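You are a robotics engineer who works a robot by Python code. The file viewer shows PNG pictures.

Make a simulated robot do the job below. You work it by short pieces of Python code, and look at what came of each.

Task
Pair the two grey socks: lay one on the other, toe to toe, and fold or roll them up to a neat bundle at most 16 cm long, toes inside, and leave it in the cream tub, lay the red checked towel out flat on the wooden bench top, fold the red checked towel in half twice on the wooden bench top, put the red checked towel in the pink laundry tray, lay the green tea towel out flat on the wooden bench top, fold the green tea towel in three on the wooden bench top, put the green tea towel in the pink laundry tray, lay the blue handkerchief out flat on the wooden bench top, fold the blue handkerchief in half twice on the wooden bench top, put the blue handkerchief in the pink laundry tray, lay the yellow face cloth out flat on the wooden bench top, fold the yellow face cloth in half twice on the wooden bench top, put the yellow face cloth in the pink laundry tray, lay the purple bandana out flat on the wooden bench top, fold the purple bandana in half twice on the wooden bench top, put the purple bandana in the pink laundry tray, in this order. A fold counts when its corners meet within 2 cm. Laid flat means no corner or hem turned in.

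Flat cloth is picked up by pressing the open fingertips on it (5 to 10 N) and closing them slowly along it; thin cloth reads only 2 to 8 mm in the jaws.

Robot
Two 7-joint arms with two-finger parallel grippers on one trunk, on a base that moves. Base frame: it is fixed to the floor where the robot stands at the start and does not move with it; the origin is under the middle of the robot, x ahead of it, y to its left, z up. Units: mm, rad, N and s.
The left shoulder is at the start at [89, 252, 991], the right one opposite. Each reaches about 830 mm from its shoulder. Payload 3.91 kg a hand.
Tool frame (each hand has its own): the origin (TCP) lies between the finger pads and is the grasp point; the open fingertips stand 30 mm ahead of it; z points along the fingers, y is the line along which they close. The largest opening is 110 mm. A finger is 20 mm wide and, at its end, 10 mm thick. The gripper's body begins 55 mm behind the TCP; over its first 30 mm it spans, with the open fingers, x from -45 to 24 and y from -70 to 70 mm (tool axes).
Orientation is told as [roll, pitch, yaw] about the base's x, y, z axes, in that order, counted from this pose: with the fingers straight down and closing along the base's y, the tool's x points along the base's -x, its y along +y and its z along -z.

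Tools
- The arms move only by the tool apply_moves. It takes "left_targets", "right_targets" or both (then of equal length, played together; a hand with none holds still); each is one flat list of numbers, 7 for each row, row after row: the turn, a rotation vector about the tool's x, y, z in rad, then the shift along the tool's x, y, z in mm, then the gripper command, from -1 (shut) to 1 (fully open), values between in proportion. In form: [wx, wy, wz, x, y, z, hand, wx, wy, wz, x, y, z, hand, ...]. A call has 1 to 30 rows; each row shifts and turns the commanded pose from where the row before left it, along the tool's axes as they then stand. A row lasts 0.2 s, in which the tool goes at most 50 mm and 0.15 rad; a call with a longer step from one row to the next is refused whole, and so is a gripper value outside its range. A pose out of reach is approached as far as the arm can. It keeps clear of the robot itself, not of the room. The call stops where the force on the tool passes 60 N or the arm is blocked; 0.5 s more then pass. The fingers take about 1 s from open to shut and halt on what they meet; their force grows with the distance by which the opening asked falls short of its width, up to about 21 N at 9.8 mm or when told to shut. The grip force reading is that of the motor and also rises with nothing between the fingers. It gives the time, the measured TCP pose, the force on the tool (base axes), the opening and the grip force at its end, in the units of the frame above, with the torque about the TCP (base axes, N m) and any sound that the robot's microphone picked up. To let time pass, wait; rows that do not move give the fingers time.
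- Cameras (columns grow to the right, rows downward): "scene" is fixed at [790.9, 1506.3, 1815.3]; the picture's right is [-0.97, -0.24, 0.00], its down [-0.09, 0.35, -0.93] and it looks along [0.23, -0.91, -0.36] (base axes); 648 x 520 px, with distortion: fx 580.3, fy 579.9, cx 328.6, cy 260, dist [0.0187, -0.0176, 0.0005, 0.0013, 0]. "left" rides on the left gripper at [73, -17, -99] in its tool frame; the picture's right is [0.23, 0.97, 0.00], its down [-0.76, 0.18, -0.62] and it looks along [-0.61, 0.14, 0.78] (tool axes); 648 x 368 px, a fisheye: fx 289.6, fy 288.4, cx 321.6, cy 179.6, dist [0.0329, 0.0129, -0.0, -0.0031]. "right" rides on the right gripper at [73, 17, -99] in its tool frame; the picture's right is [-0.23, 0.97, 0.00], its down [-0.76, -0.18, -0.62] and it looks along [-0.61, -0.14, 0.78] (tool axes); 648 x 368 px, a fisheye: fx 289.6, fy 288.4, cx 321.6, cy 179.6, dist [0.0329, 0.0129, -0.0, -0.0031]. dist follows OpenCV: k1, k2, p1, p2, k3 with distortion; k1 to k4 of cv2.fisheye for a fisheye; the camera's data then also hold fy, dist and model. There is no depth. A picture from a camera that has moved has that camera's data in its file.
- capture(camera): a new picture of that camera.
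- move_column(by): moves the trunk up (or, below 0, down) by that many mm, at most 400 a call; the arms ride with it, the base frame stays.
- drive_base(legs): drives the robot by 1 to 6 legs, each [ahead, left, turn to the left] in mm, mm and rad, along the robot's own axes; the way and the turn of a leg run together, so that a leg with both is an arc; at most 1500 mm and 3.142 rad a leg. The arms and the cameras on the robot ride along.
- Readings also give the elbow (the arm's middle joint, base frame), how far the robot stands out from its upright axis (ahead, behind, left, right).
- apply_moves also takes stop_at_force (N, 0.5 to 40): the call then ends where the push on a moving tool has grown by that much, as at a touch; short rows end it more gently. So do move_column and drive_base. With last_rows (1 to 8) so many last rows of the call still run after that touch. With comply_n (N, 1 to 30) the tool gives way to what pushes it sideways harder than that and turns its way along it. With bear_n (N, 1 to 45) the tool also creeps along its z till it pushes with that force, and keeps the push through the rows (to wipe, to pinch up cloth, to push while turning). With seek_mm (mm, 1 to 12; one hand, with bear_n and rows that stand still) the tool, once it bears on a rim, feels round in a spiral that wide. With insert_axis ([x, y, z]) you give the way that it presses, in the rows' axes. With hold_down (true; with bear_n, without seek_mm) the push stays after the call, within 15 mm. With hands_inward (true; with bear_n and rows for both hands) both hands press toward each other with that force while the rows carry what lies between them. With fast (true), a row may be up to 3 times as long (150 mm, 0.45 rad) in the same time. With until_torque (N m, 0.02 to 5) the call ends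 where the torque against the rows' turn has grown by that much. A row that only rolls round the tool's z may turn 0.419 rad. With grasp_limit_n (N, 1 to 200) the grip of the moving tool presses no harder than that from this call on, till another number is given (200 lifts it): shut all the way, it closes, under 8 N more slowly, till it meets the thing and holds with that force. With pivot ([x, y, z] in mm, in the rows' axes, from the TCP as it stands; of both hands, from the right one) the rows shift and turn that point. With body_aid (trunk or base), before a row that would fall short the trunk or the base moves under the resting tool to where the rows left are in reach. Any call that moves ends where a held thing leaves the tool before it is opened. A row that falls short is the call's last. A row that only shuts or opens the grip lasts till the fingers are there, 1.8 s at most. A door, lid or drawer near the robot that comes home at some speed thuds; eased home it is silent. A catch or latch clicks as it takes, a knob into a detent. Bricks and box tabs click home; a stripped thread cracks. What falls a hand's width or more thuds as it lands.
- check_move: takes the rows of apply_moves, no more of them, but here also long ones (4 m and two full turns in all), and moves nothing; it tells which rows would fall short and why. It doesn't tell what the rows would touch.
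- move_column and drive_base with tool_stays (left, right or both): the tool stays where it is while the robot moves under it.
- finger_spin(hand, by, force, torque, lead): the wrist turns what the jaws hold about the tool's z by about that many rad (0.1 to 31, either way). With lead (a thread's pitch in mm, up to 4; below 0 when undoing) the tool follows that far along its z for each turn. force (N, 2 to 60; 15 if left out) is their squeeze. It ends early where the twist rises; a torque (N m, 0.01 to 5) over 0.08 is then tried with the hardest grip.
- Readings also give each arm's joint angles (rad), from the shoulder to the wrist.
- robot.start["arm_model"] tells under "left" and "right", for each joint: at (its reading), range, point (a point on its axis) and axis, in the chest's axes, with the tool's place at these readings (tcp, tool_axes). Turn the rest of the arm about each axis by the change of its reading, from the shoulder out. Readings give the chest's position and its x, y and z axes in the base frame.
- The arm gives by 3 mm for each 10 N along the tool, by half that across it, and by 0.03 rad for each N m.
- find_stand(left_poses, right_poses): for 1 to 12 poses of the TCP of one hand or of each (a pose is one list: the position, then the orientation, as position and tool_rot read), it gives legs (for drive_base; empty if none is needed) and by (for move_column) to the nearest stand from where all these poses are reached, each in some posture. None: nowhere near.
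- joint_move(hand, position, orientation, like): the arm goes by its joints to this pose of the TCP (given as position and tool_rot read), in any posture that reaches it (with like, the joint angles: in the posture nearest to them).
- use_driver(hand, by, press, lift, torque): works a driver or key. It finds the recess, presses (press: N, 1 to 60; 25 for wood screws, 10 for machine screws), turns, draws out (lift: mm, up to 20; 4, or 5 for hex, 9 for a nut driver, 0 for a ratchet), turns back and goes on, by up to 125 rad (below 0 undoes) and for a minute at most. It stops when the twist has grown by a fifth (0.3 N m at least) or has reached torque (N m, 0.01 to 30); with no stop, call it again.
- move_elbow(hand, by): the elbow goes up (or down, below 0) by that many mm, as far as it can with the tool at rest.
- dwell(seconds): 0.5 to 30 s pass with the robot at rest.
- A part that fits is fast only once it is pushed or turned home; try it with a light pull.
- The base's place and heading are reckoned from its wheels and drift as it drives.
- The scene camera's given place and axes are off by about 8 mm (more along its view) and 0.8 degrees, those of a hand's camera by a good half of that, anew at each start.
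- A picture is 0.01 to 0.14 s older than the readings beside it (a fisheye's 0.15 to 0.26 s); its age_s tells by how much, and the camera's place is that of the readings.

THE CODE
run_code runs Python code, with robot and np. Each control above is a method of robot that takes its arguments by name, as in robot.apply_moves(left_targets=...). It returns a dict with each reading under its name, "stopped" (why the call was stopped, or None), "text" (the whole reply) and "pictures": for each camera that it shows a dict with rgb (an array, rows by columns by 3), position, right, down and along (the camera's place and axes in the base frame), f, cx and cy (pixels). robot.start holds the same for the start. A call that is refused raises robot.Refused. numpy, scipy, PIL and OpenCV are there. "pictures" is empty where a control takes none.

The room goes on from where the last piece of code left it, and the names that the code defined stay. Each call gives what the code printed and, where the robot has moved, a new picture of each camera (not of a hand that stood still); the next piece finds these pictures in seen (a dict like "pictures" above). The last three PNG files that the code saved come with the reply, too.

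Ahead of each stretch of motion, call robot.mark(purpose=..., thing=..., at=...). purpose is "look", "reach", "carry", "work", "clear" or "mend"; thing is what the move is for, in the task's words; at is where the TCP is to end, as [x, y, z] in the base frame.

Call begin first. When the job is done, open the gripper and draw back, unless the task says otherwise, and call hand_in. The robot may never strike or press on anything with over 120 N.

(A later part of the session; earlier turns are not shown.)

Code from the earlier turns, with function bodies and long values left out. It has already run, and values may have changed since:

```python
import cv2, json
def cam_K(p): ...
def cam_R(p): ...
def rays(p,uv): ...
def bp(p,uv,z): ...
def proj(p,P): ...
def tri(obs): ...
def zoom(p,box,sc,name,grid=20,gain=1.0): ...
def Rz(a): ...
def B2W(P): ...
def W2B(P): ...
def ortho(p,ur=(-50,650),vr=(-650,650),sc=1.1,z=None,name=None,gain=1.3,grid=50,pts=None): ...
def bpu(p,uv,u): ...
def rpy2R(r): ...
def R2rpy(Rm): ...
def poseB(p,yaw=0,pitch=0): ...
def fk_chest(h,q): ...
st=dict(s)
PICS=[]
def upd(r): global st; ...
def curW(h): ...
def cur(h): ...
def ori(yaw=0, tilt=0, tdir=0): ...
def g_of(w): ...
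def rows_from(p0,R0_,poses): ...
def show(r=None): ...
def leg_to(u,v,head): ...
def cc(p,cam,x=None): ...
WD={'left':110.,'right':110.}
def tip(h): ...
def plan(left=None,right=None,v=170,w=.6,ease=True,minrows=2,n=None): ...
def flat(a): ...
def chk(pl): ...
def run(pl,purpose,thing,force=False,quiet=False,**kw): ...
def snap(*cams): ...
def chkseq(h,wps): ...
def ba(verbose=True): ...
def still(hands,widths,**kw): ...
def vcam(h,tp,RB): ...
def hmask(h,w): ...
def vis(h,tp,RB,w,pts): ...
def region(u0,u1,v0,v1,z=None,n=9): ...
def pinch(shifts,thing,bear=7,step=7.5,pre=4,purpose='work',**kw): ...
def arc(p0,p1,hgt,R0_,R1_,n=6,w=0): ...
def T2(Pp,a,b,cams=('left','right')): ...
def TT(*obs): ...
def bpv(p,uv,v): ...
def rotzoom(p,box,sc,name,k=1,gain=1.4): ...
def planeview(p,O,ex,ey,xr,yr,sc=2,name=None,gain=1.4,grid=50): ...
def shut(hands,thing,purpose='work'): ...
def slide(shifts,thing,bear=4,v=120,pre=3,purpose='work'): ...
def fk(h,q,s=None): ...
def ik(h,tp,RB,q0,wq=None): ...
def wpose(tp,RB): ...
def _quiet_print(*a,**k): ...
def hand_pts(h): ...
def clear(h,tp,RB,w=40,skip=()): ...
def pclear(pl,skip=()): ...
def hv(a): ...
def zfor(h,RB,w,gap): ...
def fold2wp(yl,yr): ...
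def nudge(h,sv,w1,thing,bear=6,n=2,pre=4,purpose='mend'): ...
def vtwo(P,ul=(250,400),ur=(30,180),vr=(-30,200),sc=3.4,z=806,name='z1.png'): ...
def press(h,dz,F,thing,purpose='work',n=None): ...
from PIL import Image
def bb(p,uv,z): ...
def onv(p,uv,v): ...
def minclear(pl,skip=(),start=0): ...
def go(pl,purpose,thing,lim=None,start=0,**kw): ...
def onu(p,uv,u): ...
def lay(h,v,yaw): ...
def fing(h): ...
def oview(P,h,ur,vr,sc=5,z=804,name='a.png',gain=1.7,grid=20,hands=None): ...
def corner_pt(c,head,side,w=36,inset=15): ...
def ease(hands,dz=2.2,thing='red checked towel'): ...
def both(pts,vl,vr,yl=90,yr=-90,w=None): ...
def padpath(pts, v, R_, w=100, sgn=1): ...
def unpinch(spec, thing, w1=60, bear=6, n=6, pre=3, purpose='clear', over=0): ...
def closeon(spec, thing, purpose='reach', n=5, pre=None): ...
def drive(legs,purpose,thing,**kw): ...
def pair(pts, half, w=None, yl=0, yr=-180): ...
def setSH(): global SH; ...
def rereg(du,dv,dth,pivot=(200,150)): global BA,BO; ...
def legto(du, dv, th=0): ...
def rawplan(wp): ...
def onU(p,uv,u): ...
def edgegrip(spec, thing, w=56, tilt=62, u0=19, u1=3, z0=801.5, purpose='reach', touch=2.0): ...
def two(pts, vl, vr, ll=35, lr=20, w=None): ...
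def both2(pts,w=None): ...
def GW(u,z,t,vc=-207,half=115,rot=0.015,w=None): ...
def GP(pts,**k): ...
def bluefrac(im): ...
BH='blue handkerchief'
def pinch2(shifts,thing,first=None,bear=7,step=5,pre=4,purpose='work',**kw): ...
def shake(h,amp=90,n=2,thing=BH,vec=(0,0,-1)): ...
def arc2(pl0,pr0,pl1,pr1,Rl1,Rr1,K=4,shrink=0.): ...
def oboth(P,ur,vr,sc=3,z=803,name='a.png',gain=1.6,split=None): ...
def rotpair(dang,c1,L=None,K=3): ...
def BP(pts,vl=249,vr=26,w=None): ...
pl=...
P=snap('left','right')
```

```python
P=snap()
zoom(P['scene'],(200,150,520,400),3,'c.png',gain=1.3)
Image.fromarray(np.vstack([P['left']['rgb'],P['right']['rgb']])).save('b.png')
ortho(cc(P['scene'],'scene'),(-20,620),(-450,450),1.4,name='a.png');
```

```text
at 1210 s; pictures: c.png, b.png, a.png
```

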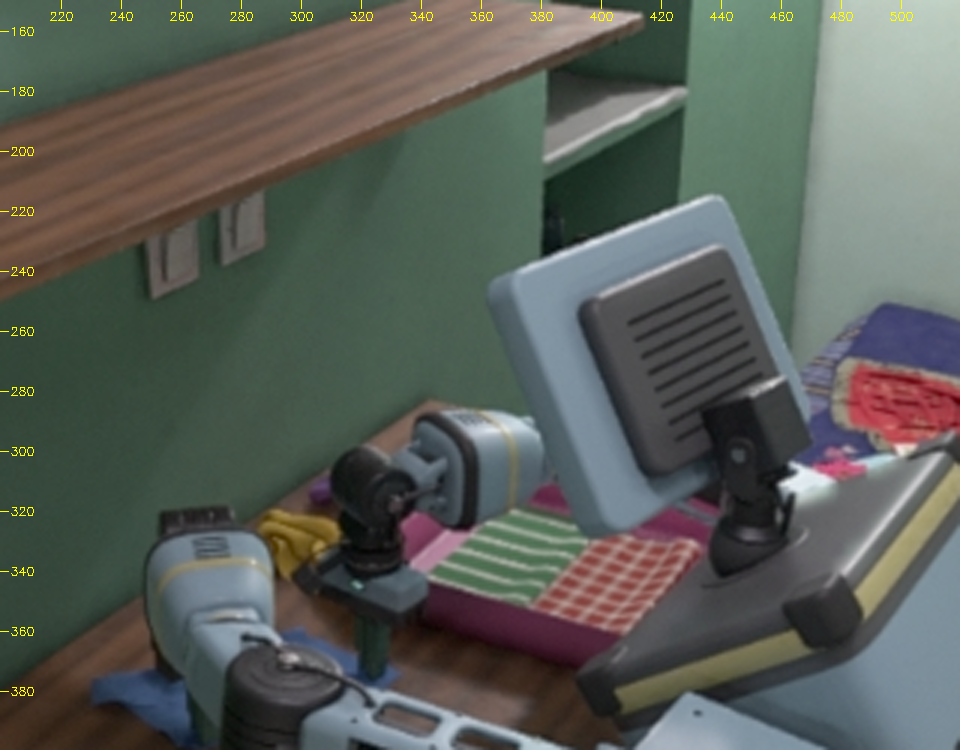

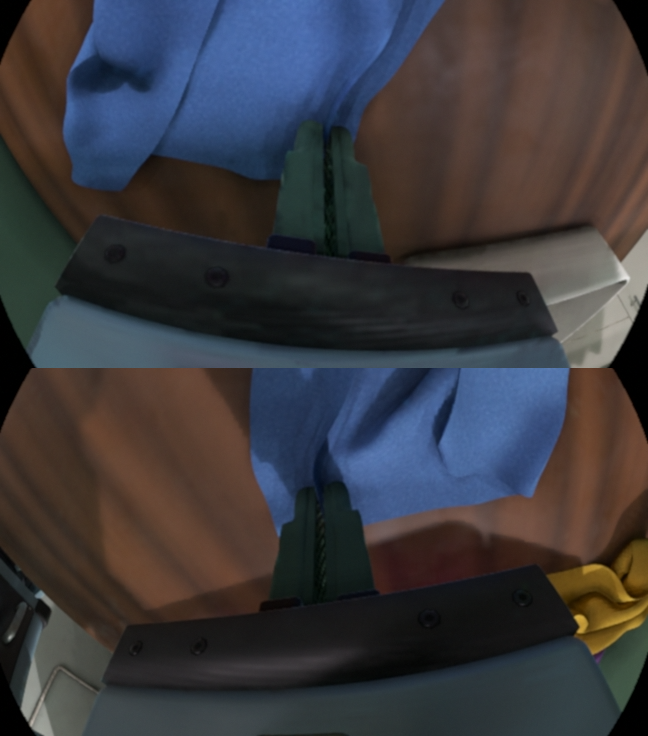

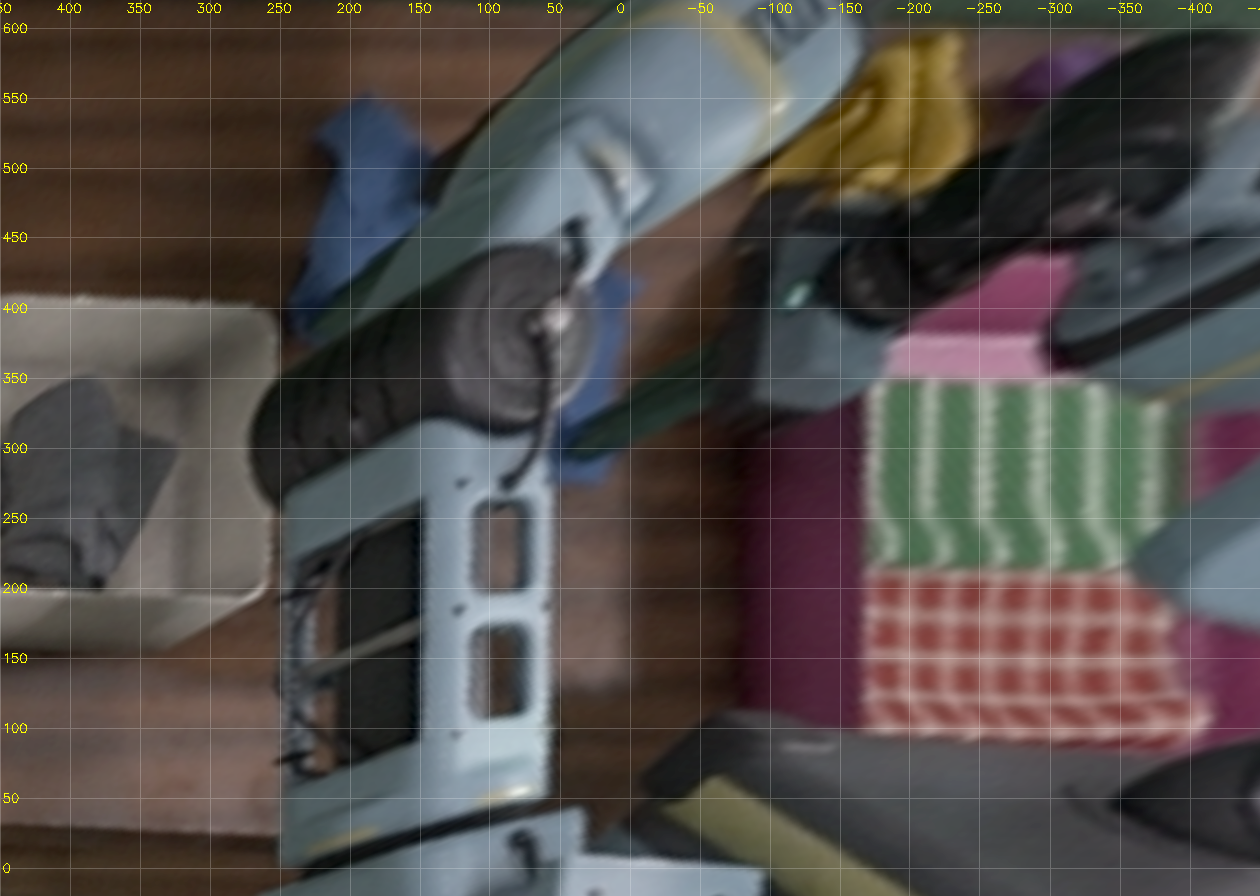

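```python
L=[((366,281,850),ori(75,0,0),None),((345,268,950),ori(83,0,0),None),((315,256,1060),ori(90,0,0),None)]
Rr=[((297,91,850),ori(-95,0,0),None),((305,70,950),ori(-93,0,0),None),((315,53,1060),ori(-90,0,0),None)]
go(plan(left=L,right=Rr,v=150),'work',BH)
P=snap()
zoom(P['scene'],(200,200,440,420),4,'c.png',gain=1.3)
Image.fromarray(np.vstack([P['left']['rgb'],P['right']['rgb']])).save('b.png')
```

```text
{'l.reach': 608, 'l.shelf': 50, 'l.ftip': 7.2, 'l.tub': 24, 'r.reach': 604, 'r.shelf': 50, 'r.ftip': 7.5}
rows 11
t 1212.8 stopped: None
left: tcp[ 319.7  251.8 1088.9] tip[ 319.5  251.9 1058.9] z[-0.  0. -1.] y[-1.   -0.01  0.  ] w=2.3 gf=19.5 F=[0.8, -0.4, 0.1] q=[ 2.68  0.12 -1.52  0.81 -1.28  1.98 -0.83] el=[  93.  418. 1149.]
right: tcp[ 316.7   52.6 1085.9] tip[ 316.7   52.6 1055.9] z[-0. -0. -1.] y[ 1.  0. -0.] w=2.3 gf=8.4 F=[0.5, -1.1, -0.8] q=[ 2.66  0.19 -1.47  0.9  -1.31  1.99 -0.76] el=[ 105. -128. 1144.]
at 1213 s; pictures: scene, right, left, c.png, b.png
```

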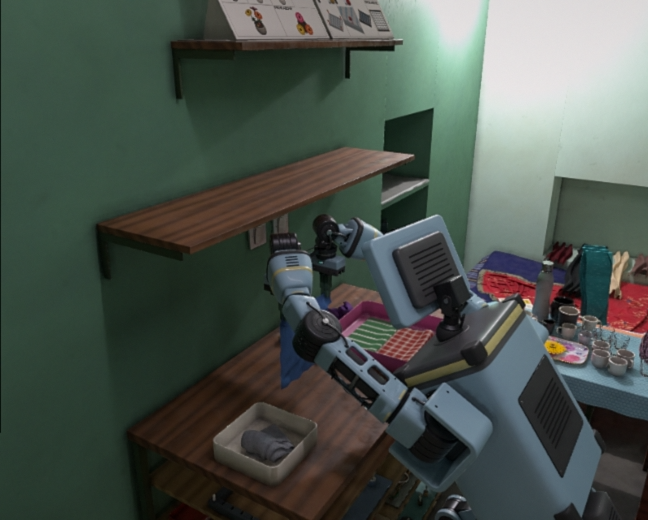

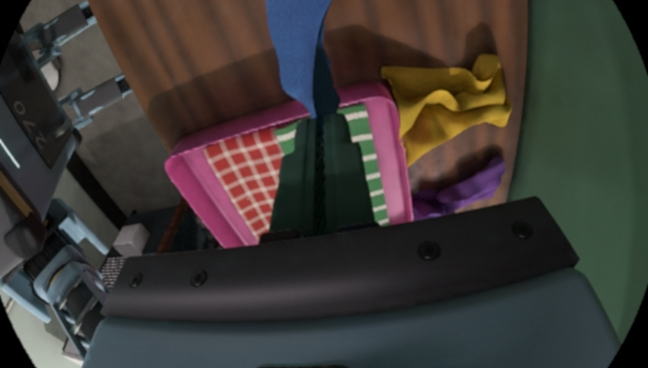

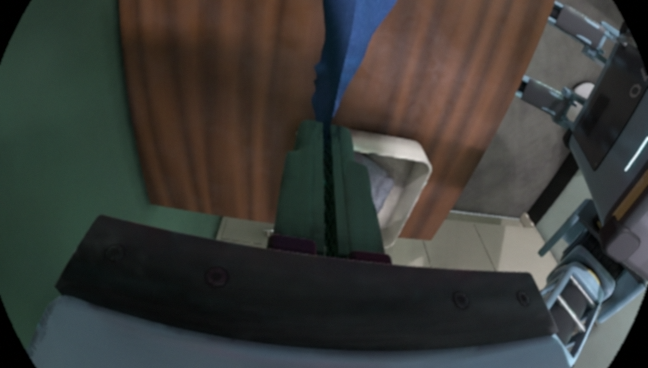

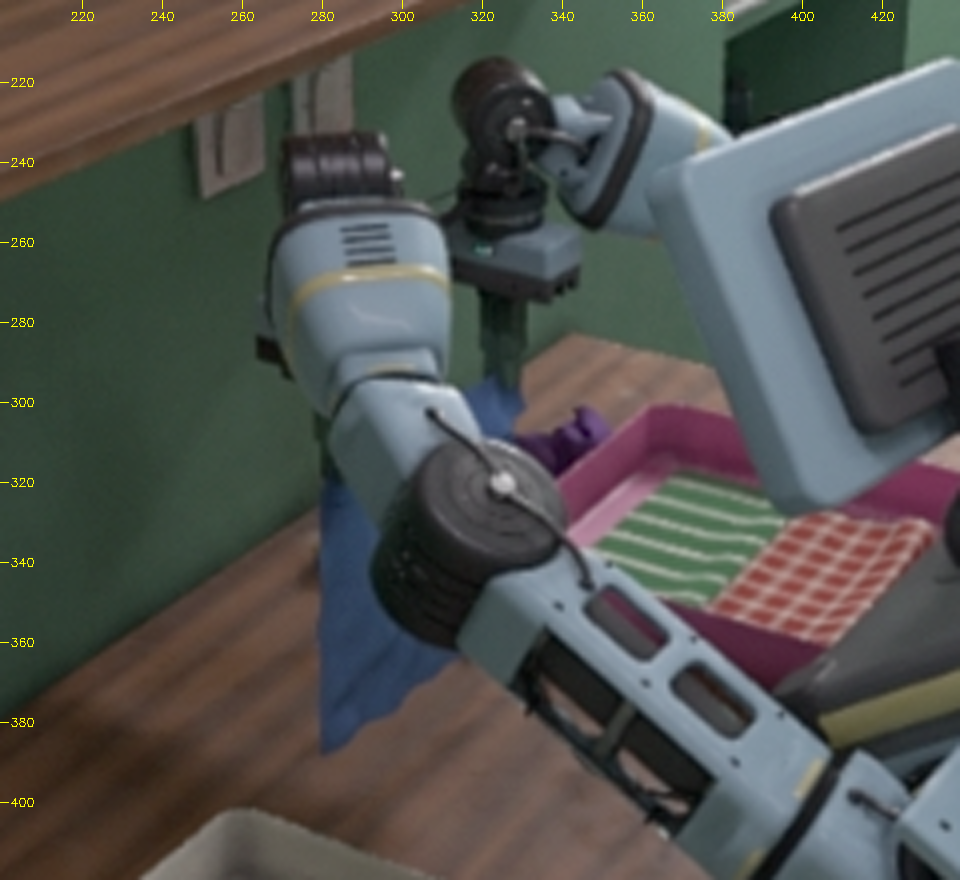

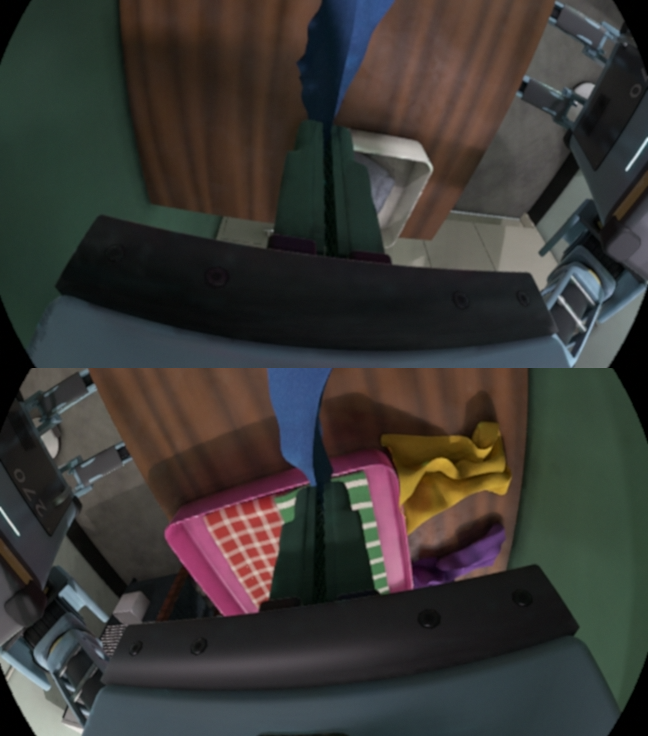

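```python
ps=cc(P['scene'],'scene')
for h in('left','right'): print(h,proj(ps,B2W(tip(h))[None]))
print(onU(ps,(280.5,387),320),onU(ps,(282,319),320),onv(ps,(280.5,387),275),onv(ps,(282,319),252))
# predicted
for z in(880,860,840,820): print(z,proj(ps,B2W(np.array([[320,277,z],[320,30,z]]))))
zoom(P['scene'],(260,280,350,400),8,'c.png',gain=1.6)
```

```text
left [[279.09870965 329.01990121]]
right [[316.49928441 302.57302684]]
[320. 253. 874.] [ 320.  236. 1082.] [305. 275. 891.] [ 309.  252. 1092.]
880 [[275.8187272  389.32385661]
 [319.44591583 350.05406861]]
860 [[276.03459199 395.36226105]
 [319.46714402 355.57928774]]
840 [[276.24859195 401.34842983]
 [319.4883154  361.06173852]]
820 [[276.4607584  407.28306941]
 [319.50943005 366.50195471]]
at 1213 s; pictures: c.png
```

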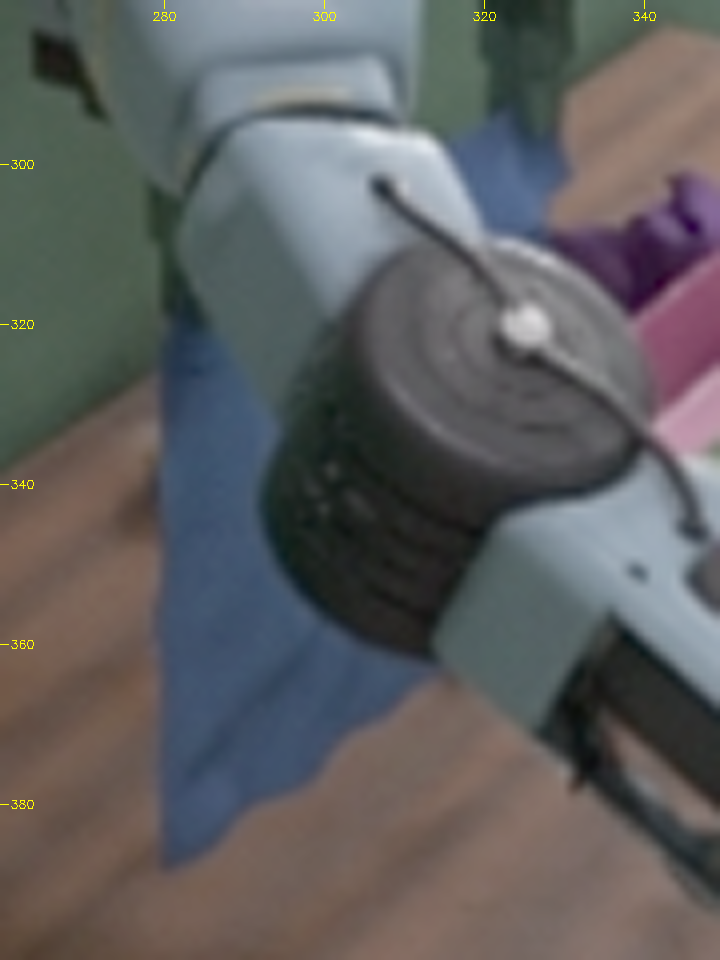

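```python
pts=[(345,1030,0),(335,1003,0),(300,970,0),(250,925,0),(190,868,0),(145,830,0),(127,816,0),(125,806,0)]
pl=plan(**both(pts,256,53),v=260)
go(pl,'work',BH)
P=snap()
oboth(P,(20,400),(-30,340),sc=2.6,z=803,name='a.png')
```

```text
{'l.reach': 620, 'l.shelf': 59, 'l.ftip': 5.0, 'l.tub': 53, 'r.reach': 614, 'r.ftip': 5.0, 'r.trayL': 54}
rows 10
t 1217.8 stopped: None
left: tcp[123.1 258.2 834.7] tip[123.  258.2 804.7] z[-0. -0. -1.] y[-1.    0.01  0.  ] w=2.3 gf=20.1 F=[-0.4, -0.2, 0.4] q=[ 2.37  0.58 -1.66  2.15 -1.44  1.49 -0.03] el=[  88.  561. 1046.]
right: tcp[124.2  54.5 834. ] tip[124.3  54.6 804. ] z[ 0.  0. -1.] y[ 1. -0.  0.] w=2.3 gf=8.9 F=[-0.2, -0.5, 0.1] q=[ 2.32  0.58 -1.61  2.16 -1.47  1.54  0.03] el=[  99. -254. 1031.]
at 1218 s; pictures: scene, right, left, a.png
```

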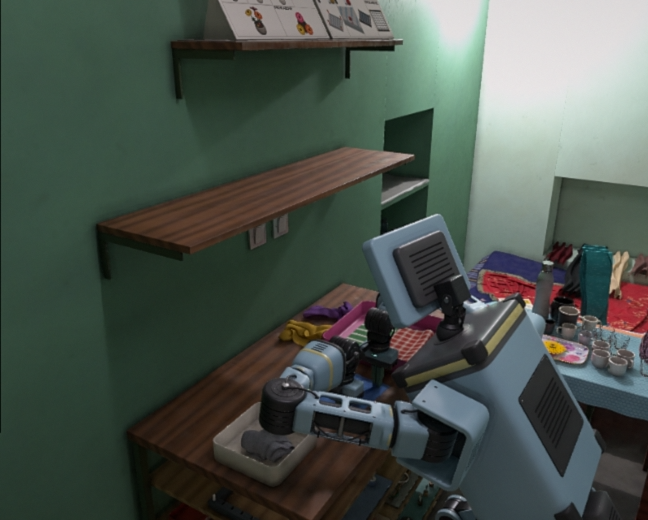

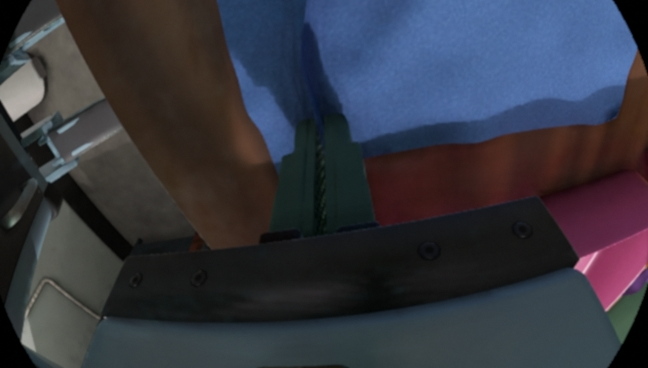

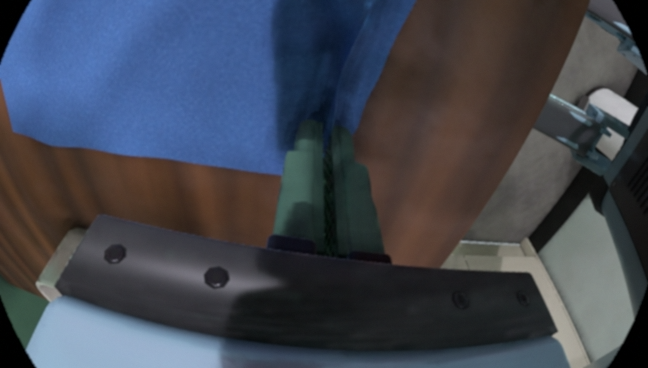

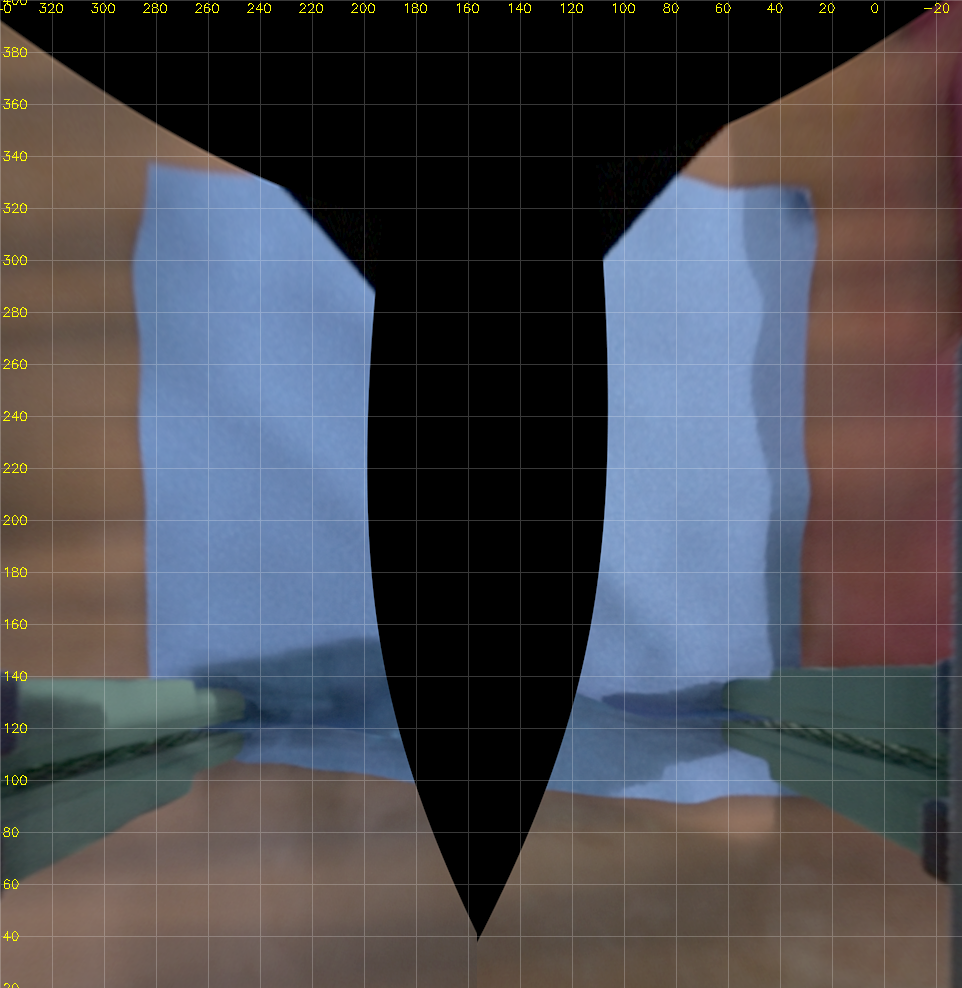

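```python
unpinch({'left':180,'right':180},BH,w1=44,bear=5,n=6,pre=3)
P=snap()
oboth(P,(20,400),(-30,340),sc=2.6,z=803,name='a.png')
```

```text
t 1220.2 stopped: None
left: tcp[101.8 257.9 831.2] tip[101.8 257.8 801.2] z[-0. -0. -1.] y[-1.    0.01  0.  ] w=43.8 gf=0.1 F=[1.0, -0.5, 4.3] q=[ 2.37  0.58 -1.66  2.23 -1.46  1.48  0.04] el=[  85.  564. 1048.]
right: tcp[104.2  53.7 831.8] tip[104.4  53.8 801.8] z[ 0.01  0.   -1.  ] y[ 1.   -0.01  0.01] w=44.0 gf=0.1 F=[1.1, -1.5, 5.9] q=[ 2.31  0.58 -1.6   2.23 -1.48  1.53  0.1 ] el=[ 100. -257. 1030.]
at 1220 s; pictures: scene, right, left, a.png
```

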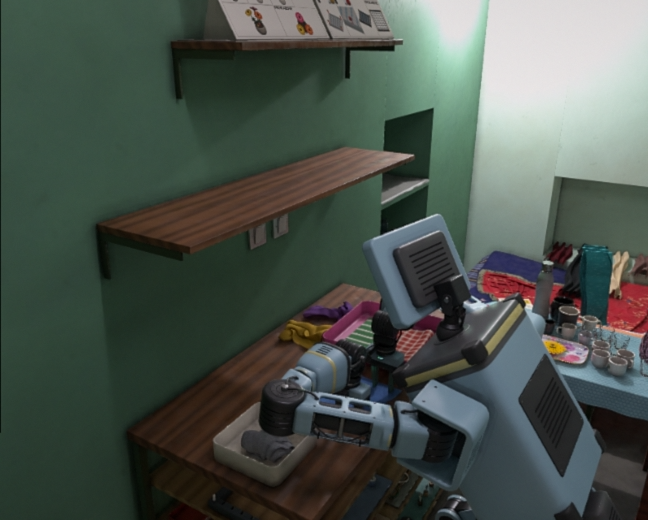

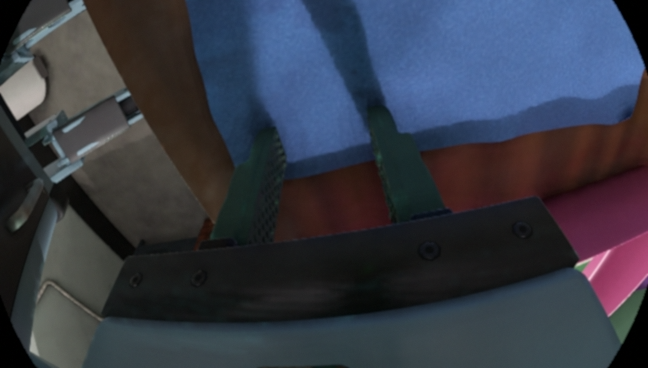

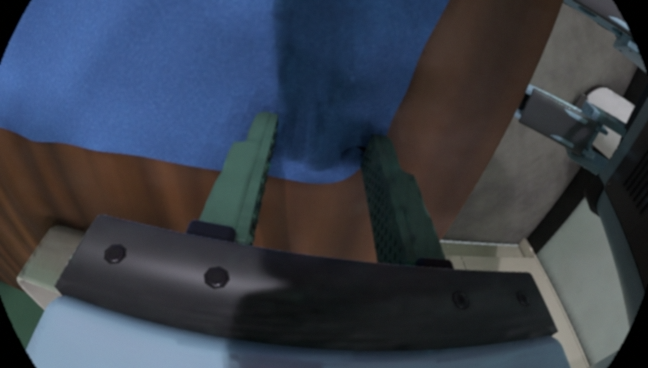

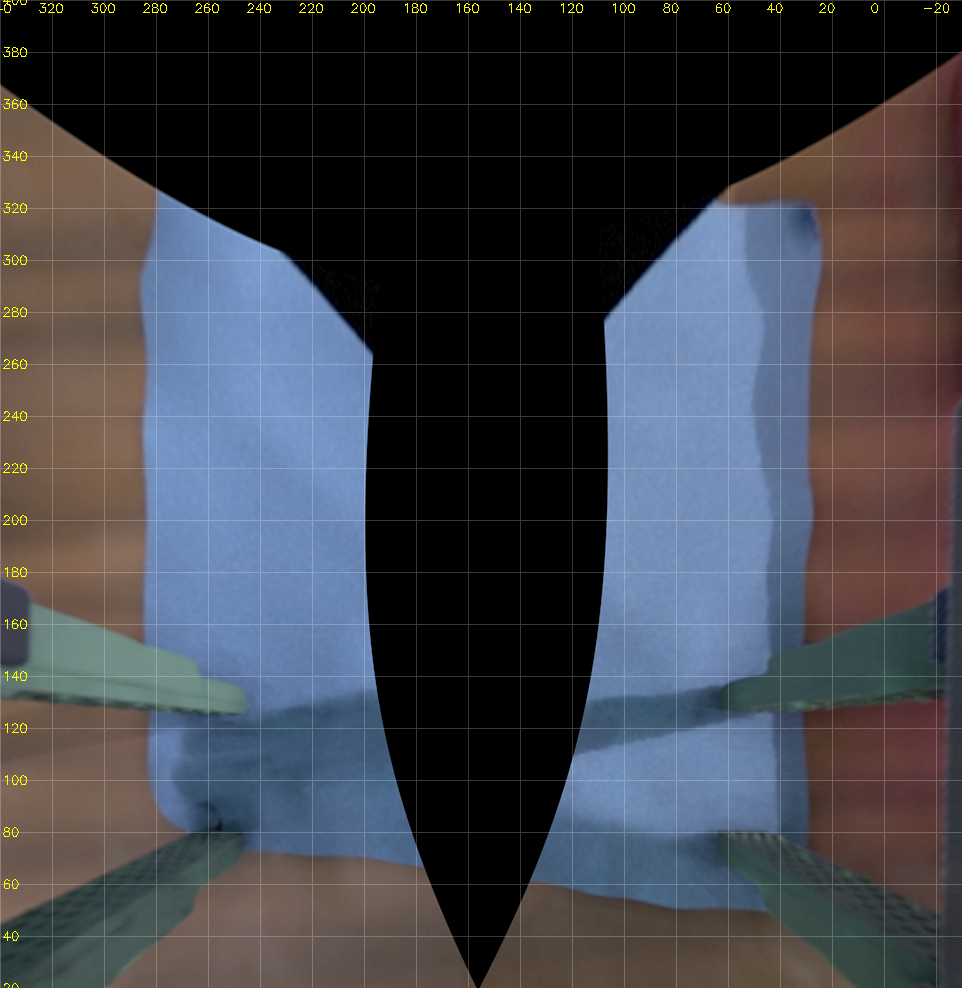

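```python
L=[((102,258,830),None,None),((165,262,900),ori(90,0,0),56)]
Rr=[((104,54,830),None,None),((165,50,900),ori(-90,0,0),56)]
go(plan(left=L,right=Rr,v=170),'clear',BH)
P=snap()
oboth(P,(20,400),(-30,340),sc=2.6,z=802,name='a.png')
oview(P,'left',(40,160),(190,320),sc=7,z=802,name='b.png',gain=2.0)
```

```text
{'l.reach': 412, 'l.ftip': 8.7, 'l.tub': 53, 'r.reach': 410, 'r.ftip': 8.9, 'r.trayL': 57}
rows 6
t 1222.1 stopped: None
left: tcp[164.7 262.3 927.9] tip[164.5 262.5 897.9] z[-0.01  0.01 -1.  ] y[-1.   -0.    0.01] w=55.8 gf=0.0 F=[0.6, 0.1, -0.4] q=[ 2.48  0.55 -1.53  1.94 -1.27  1.67 -0.17] el=[  85.  555. 1083.]
right: tcp[167.5  50.3 927.3] tip[167.4  50.2 897.3] z[-0. -0. -1.] y[ 1.  0. -0.] w=55.2 gf=0.1 F=[0.1, 0.1, -0.1] q=[ 2.43  0.56 -1.47  1.95 -1.3   1.71 -0.13] el=[  98. -247. 1068.]
at 1222 s; pictures: scene, right, left, a.png, b.png
```

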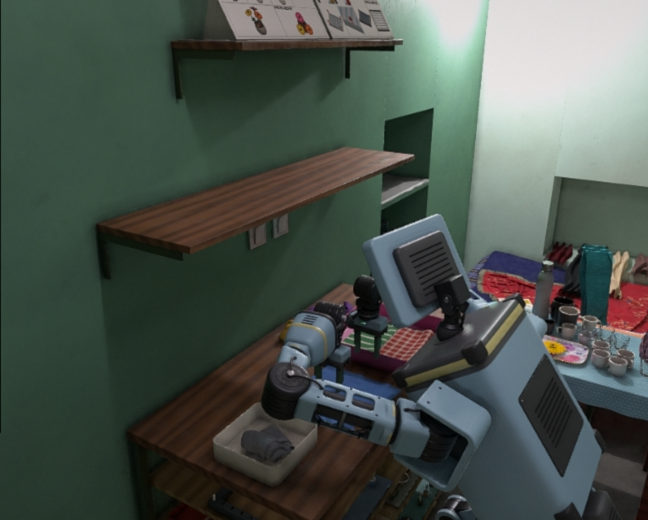

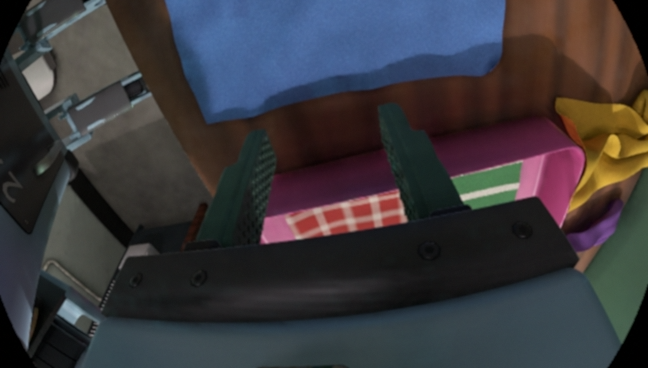

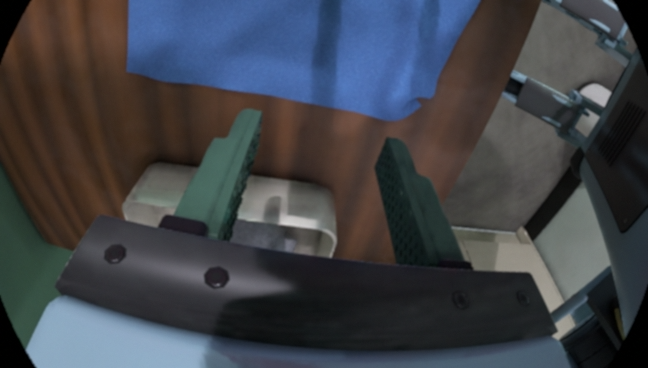

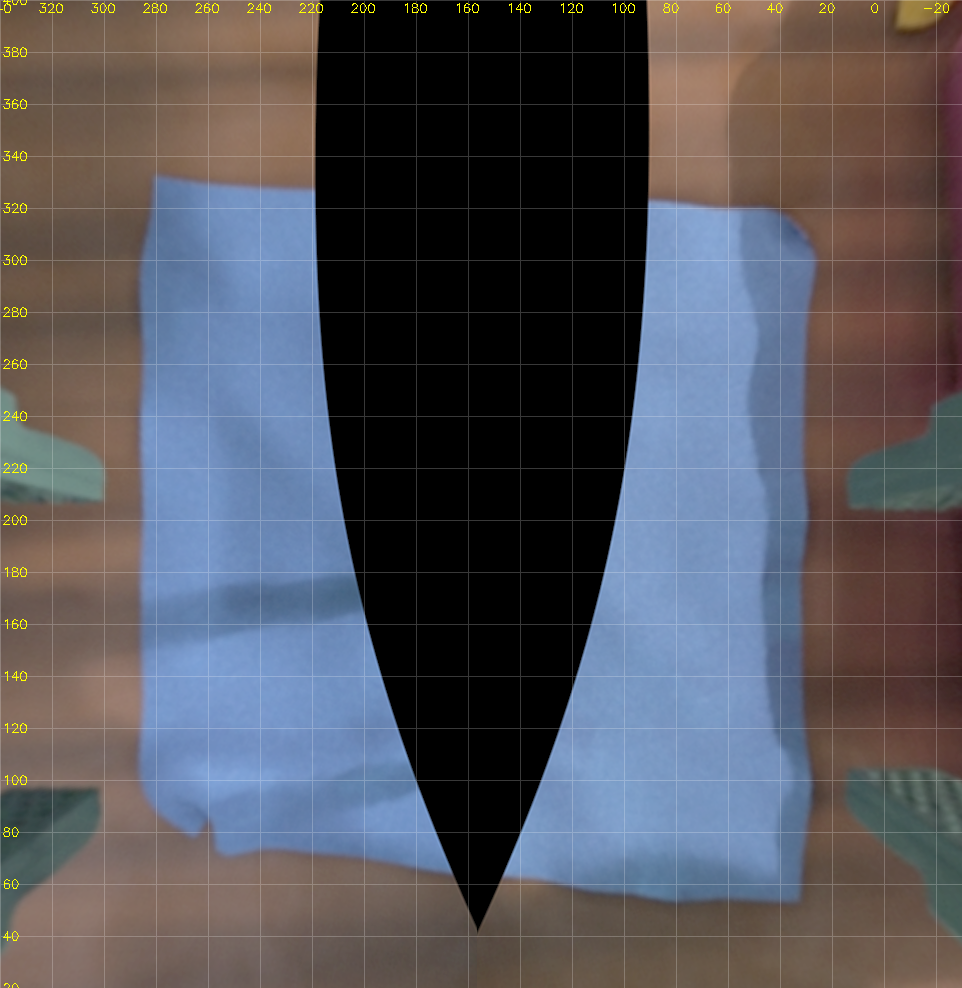

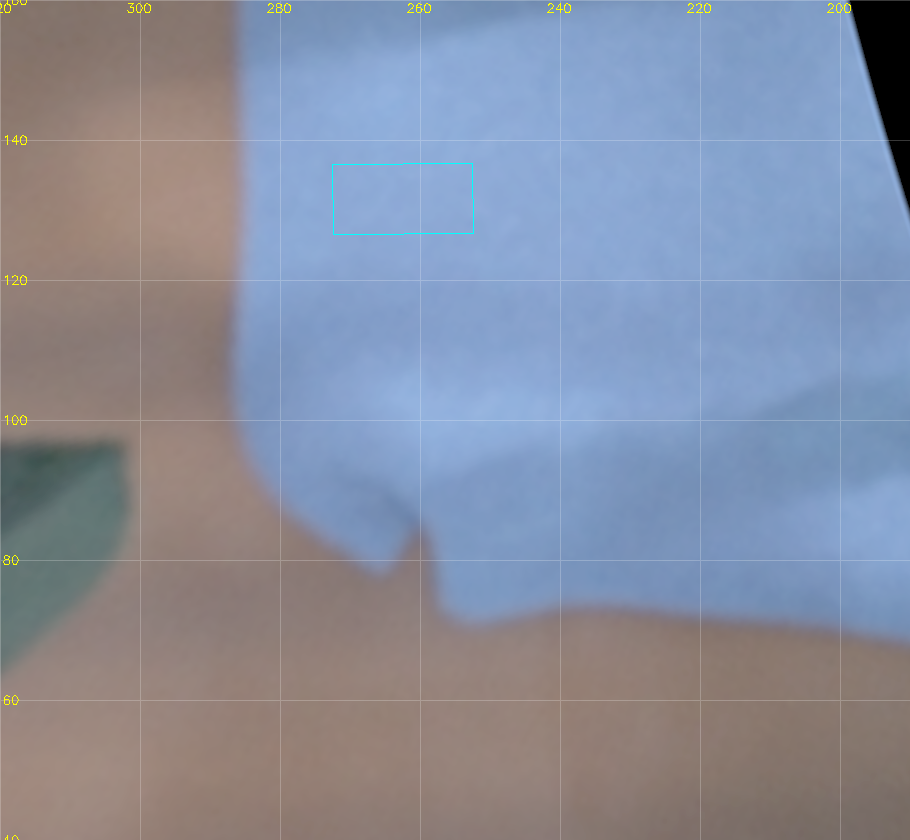

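```python
def crop(p,pt,r=30,sc=8,gain=1.6,cam=None):
    c=proj(cc(p,cam),B2W(np.array([pt],float)))[0];x0,y0=int(c[0]-r),int(c[1]-r)
    im=np.pad(p['rgb'],((r*3,r*3),(r*3,r*3),(0,0)))[y0+3*r:y0+5*r,x0+3*r:x0+5*r].astype(float)
    im=255*(im/255)**(1/gain);im=cv2.resize(im.astype(np.uint8),None,fx=sc,fy=sc,interpolation=cv2.INTER_CUBIC)
    cv2.putText(im,f'{x0},{y0}',(4,14),0,.5,(255,255,0),1);return im
Image.fromarray(np.hstack([crop(PICS[i][0]['right'],(312,35,803),25,8,cam='right') for i in(-3,-2,-1)])).save('a.png')
Image.fromarray(np.hstack([crop(PICS[i][0]['left'],(85,262,803),40,7,cam='left') for i in(-2,-1)])).save('b.png')
zoom(P['scene'],(300,350,420,420),8,'c.png',gain=1.6)
```

```text
at 1222 s; pictures: a.png, b.png, c.png
```

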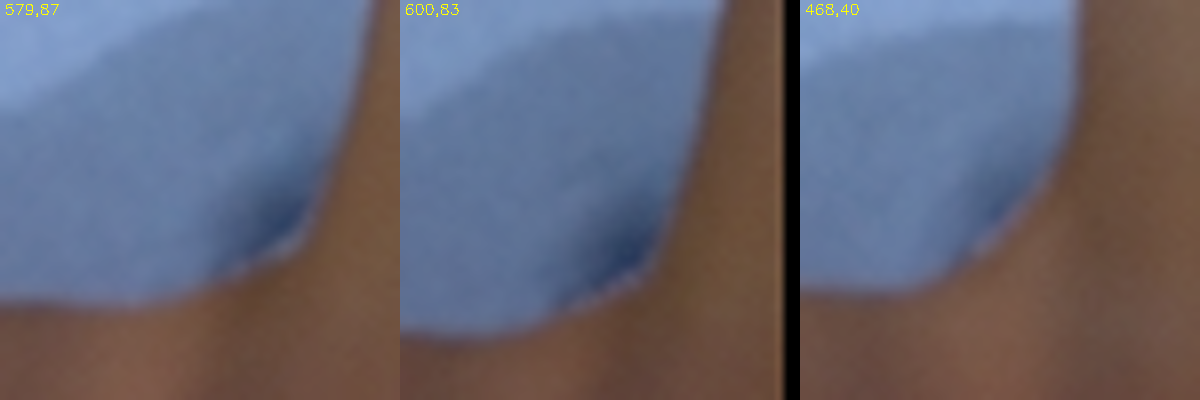

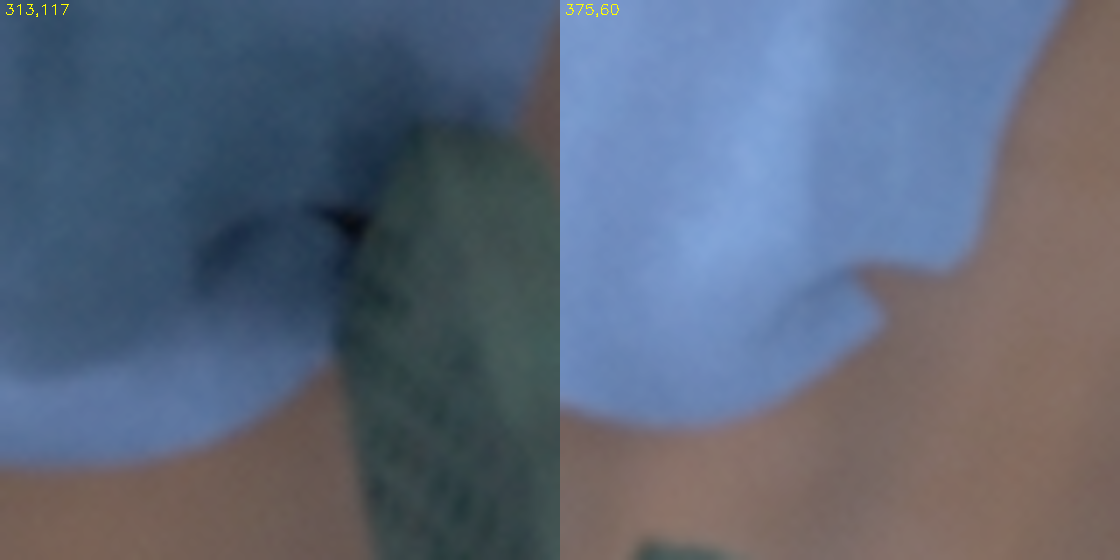

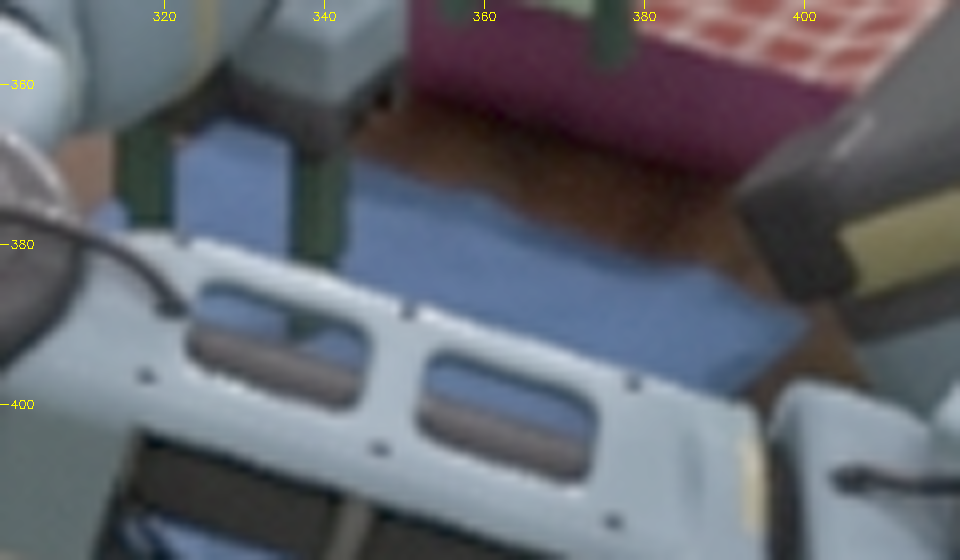

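```python
L=[((115,256,850),ori(160,0,0),26),((89,254,815),ori(190,0,0),26),((89,254,805),ori(190,0,0),26)]
Rr=[((260,57,850),ori(-122,0,0),20),((291,57,815),ori(-135,0,0),6),((291,57,805),ori(-135,0,0),6)]
go(plan(left=L,right=Rr,v=170,w=.9),'reach',BH)
P=snap()
oview(P,'left',(40,160),(190,320),sc=7,z=802,name='b.png',gain=2.0)
oview(P,'right',(240,360),(-10,120),sc=7,z=802,name='a.png',gain=2.0)
```

```text
{'l.reach': 411, 'l.ftip': 4.0, 'l.tub': 42, 'r.reach': 512, 'r.ftip': 4.0, 'r.trayL': 33}
rows 15
t 1225.6 stopped: None
left: tcp[ 89.2 253.2 835.7] tip[ 89.3 253.1 805.7] z[ 0. -0. -1.] y[ 0.17 -0.98  0.  ] w=25.7 gf=0.0 F=[1.3, -0.4, 0.0] q=[ 2.53  0.55 -1.8   2.26 -1.39  1.35  1.82] el=[  83.  558. 1084.]
right: tcp[289.9  58.1 835.2] tip[289.7  58.2 805.2] z[-0.  0. -1.] y[ 0.71 -0.7  -0.  ] w=5.3 gf=0.1 F=[-0.2, 0.4, -0.7] q=[ 2.31  0.41 -1.64  1.5  -1.47  1.55  0.31] el=[ 125. -205. 1028.]
at 1226 s; pictures: scene, right, left, b.png, a.png
```

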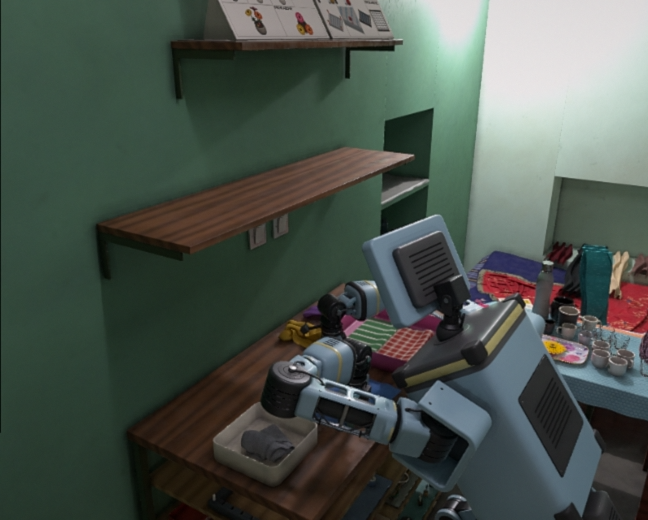

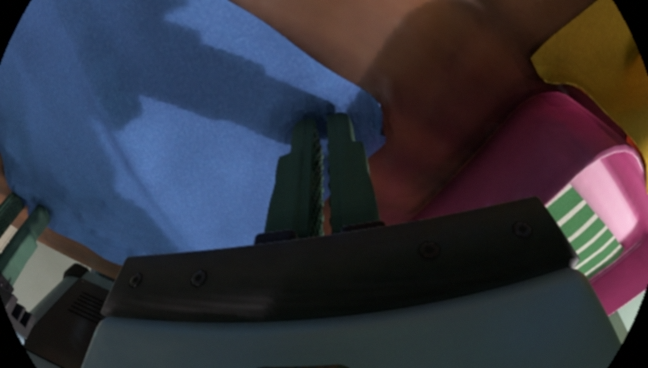

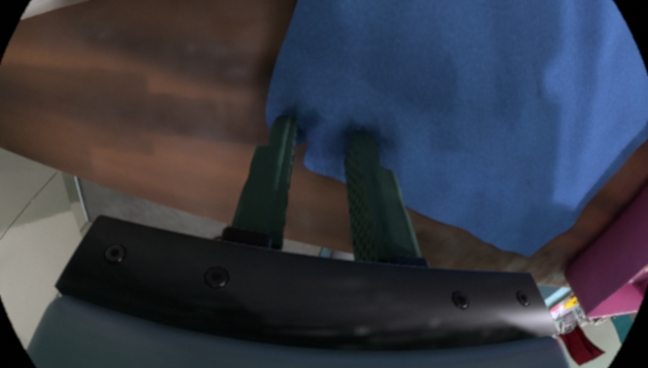

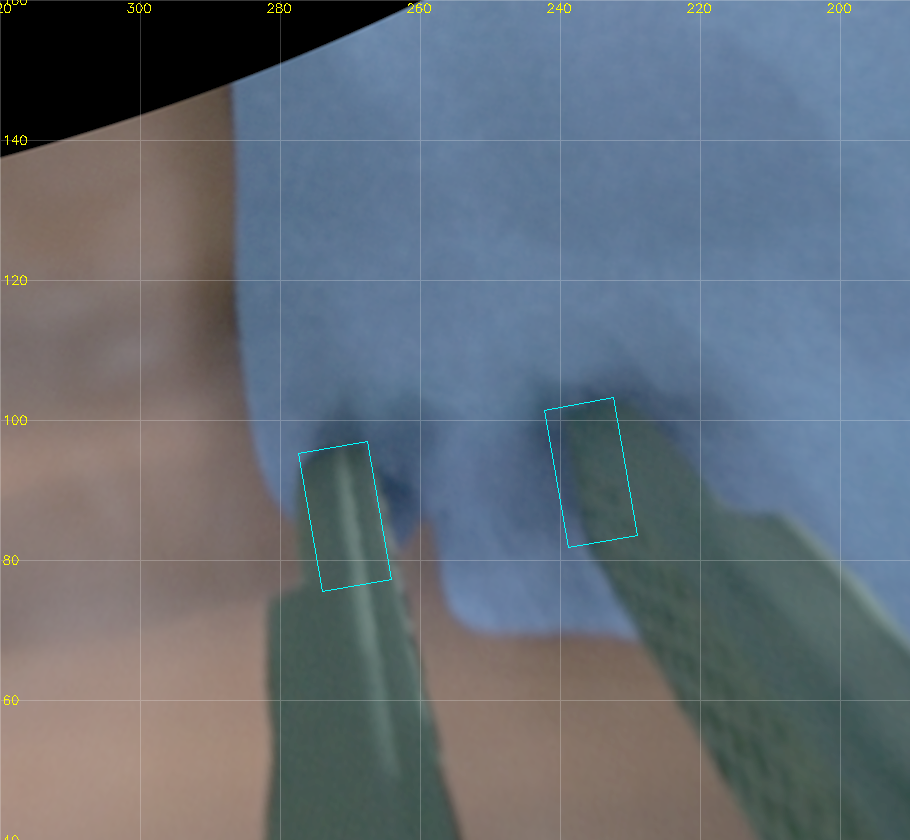

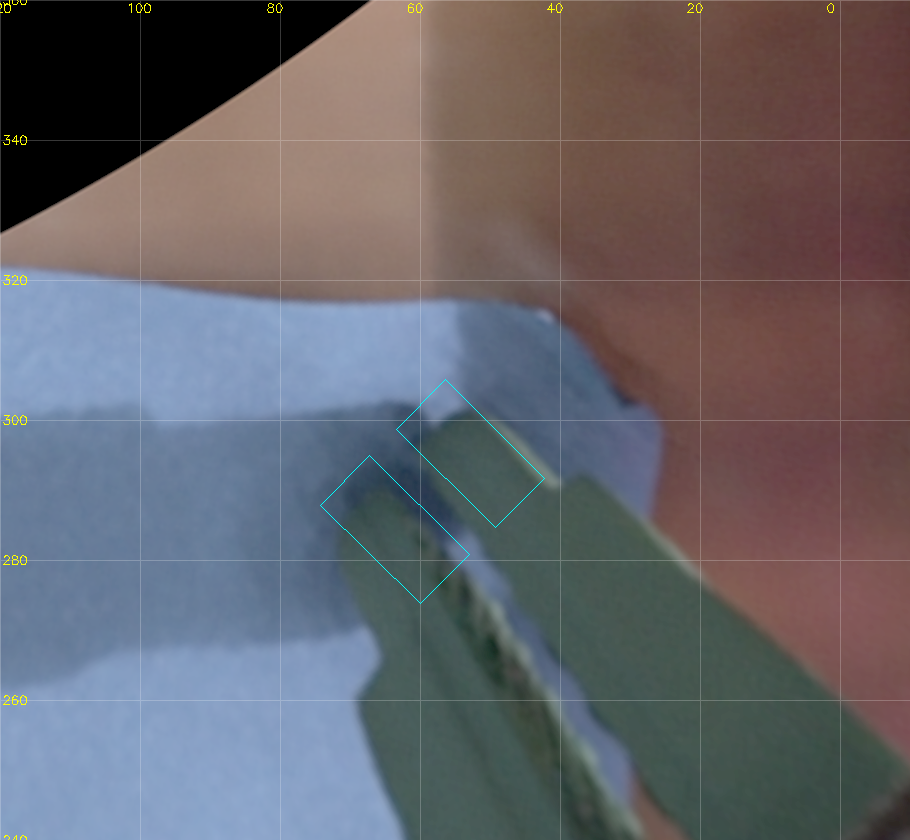

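```python
def iron(spec,thing,bear=5,n=6,pre=4,purpose='work'):
    # spec: hand -> (heading of the sweeping finger, final opening); the other finger stays
    a={}
    for h,(hd,w1) in spec.items():
        w0=WD[h];d=cur(h)[1].T@((w1-w0)/2*hv(hd))/n
        a[h+'_targets']=flat([[0]*6+[g_of(w0)]]*pre+[[0,0,0,*d,g_of(w0+(w1-w0)*(i+1)/n)] for i in range(n)]+[[0]*6+[g_of(w1)]]);WD[h]=w1
    h=next(iter(spec));robot.mark(purpose=purpose,thing=thing,at=flat(B2W(cur(h)[0]+(spec[h][1]-float(st[h+'_width']))/2*hv(spec[h][0]))))
    upd(robot.apply_moves(**a,bear_n=bear));show()
iron({'left':(100,52)},BH,bear=6)
P=snap()
oview(P,'left',(40,160),(190,320),sc=7,z=802,name='b.png',gain=2.0)
```

```text
t 1228.1 stopped: None
left: tcp[ 87.3 265.8 831.7] tip[ 87.6 265.7 801.7] z[ 0.01 -0.   -1.  ] y[ 0.17 -0.99  0.  ] w=51.9 gf=0.1 F=[0.1, -2.4, 8.0] q=[ 2.52  0.6  -1.81  2.3  -1.42  1.35  1.81] el=[  75.  572. 1079.]
right: tcp[289.5  57.5 835.5] tip[289.4  57.6 805.5] z[-0.  0. -1.] y[ 0.71 -0.7  -0.  ] w=5.3 gf=0.0 F=[-0.1, 0.0, 0.2] q=[ 2.31  0.41 -1.64  1.5  -1.47  1.55  0.31] el=[ 125. -205. 1028.]
at 1228 s; pictures: scene, left, b.png
```

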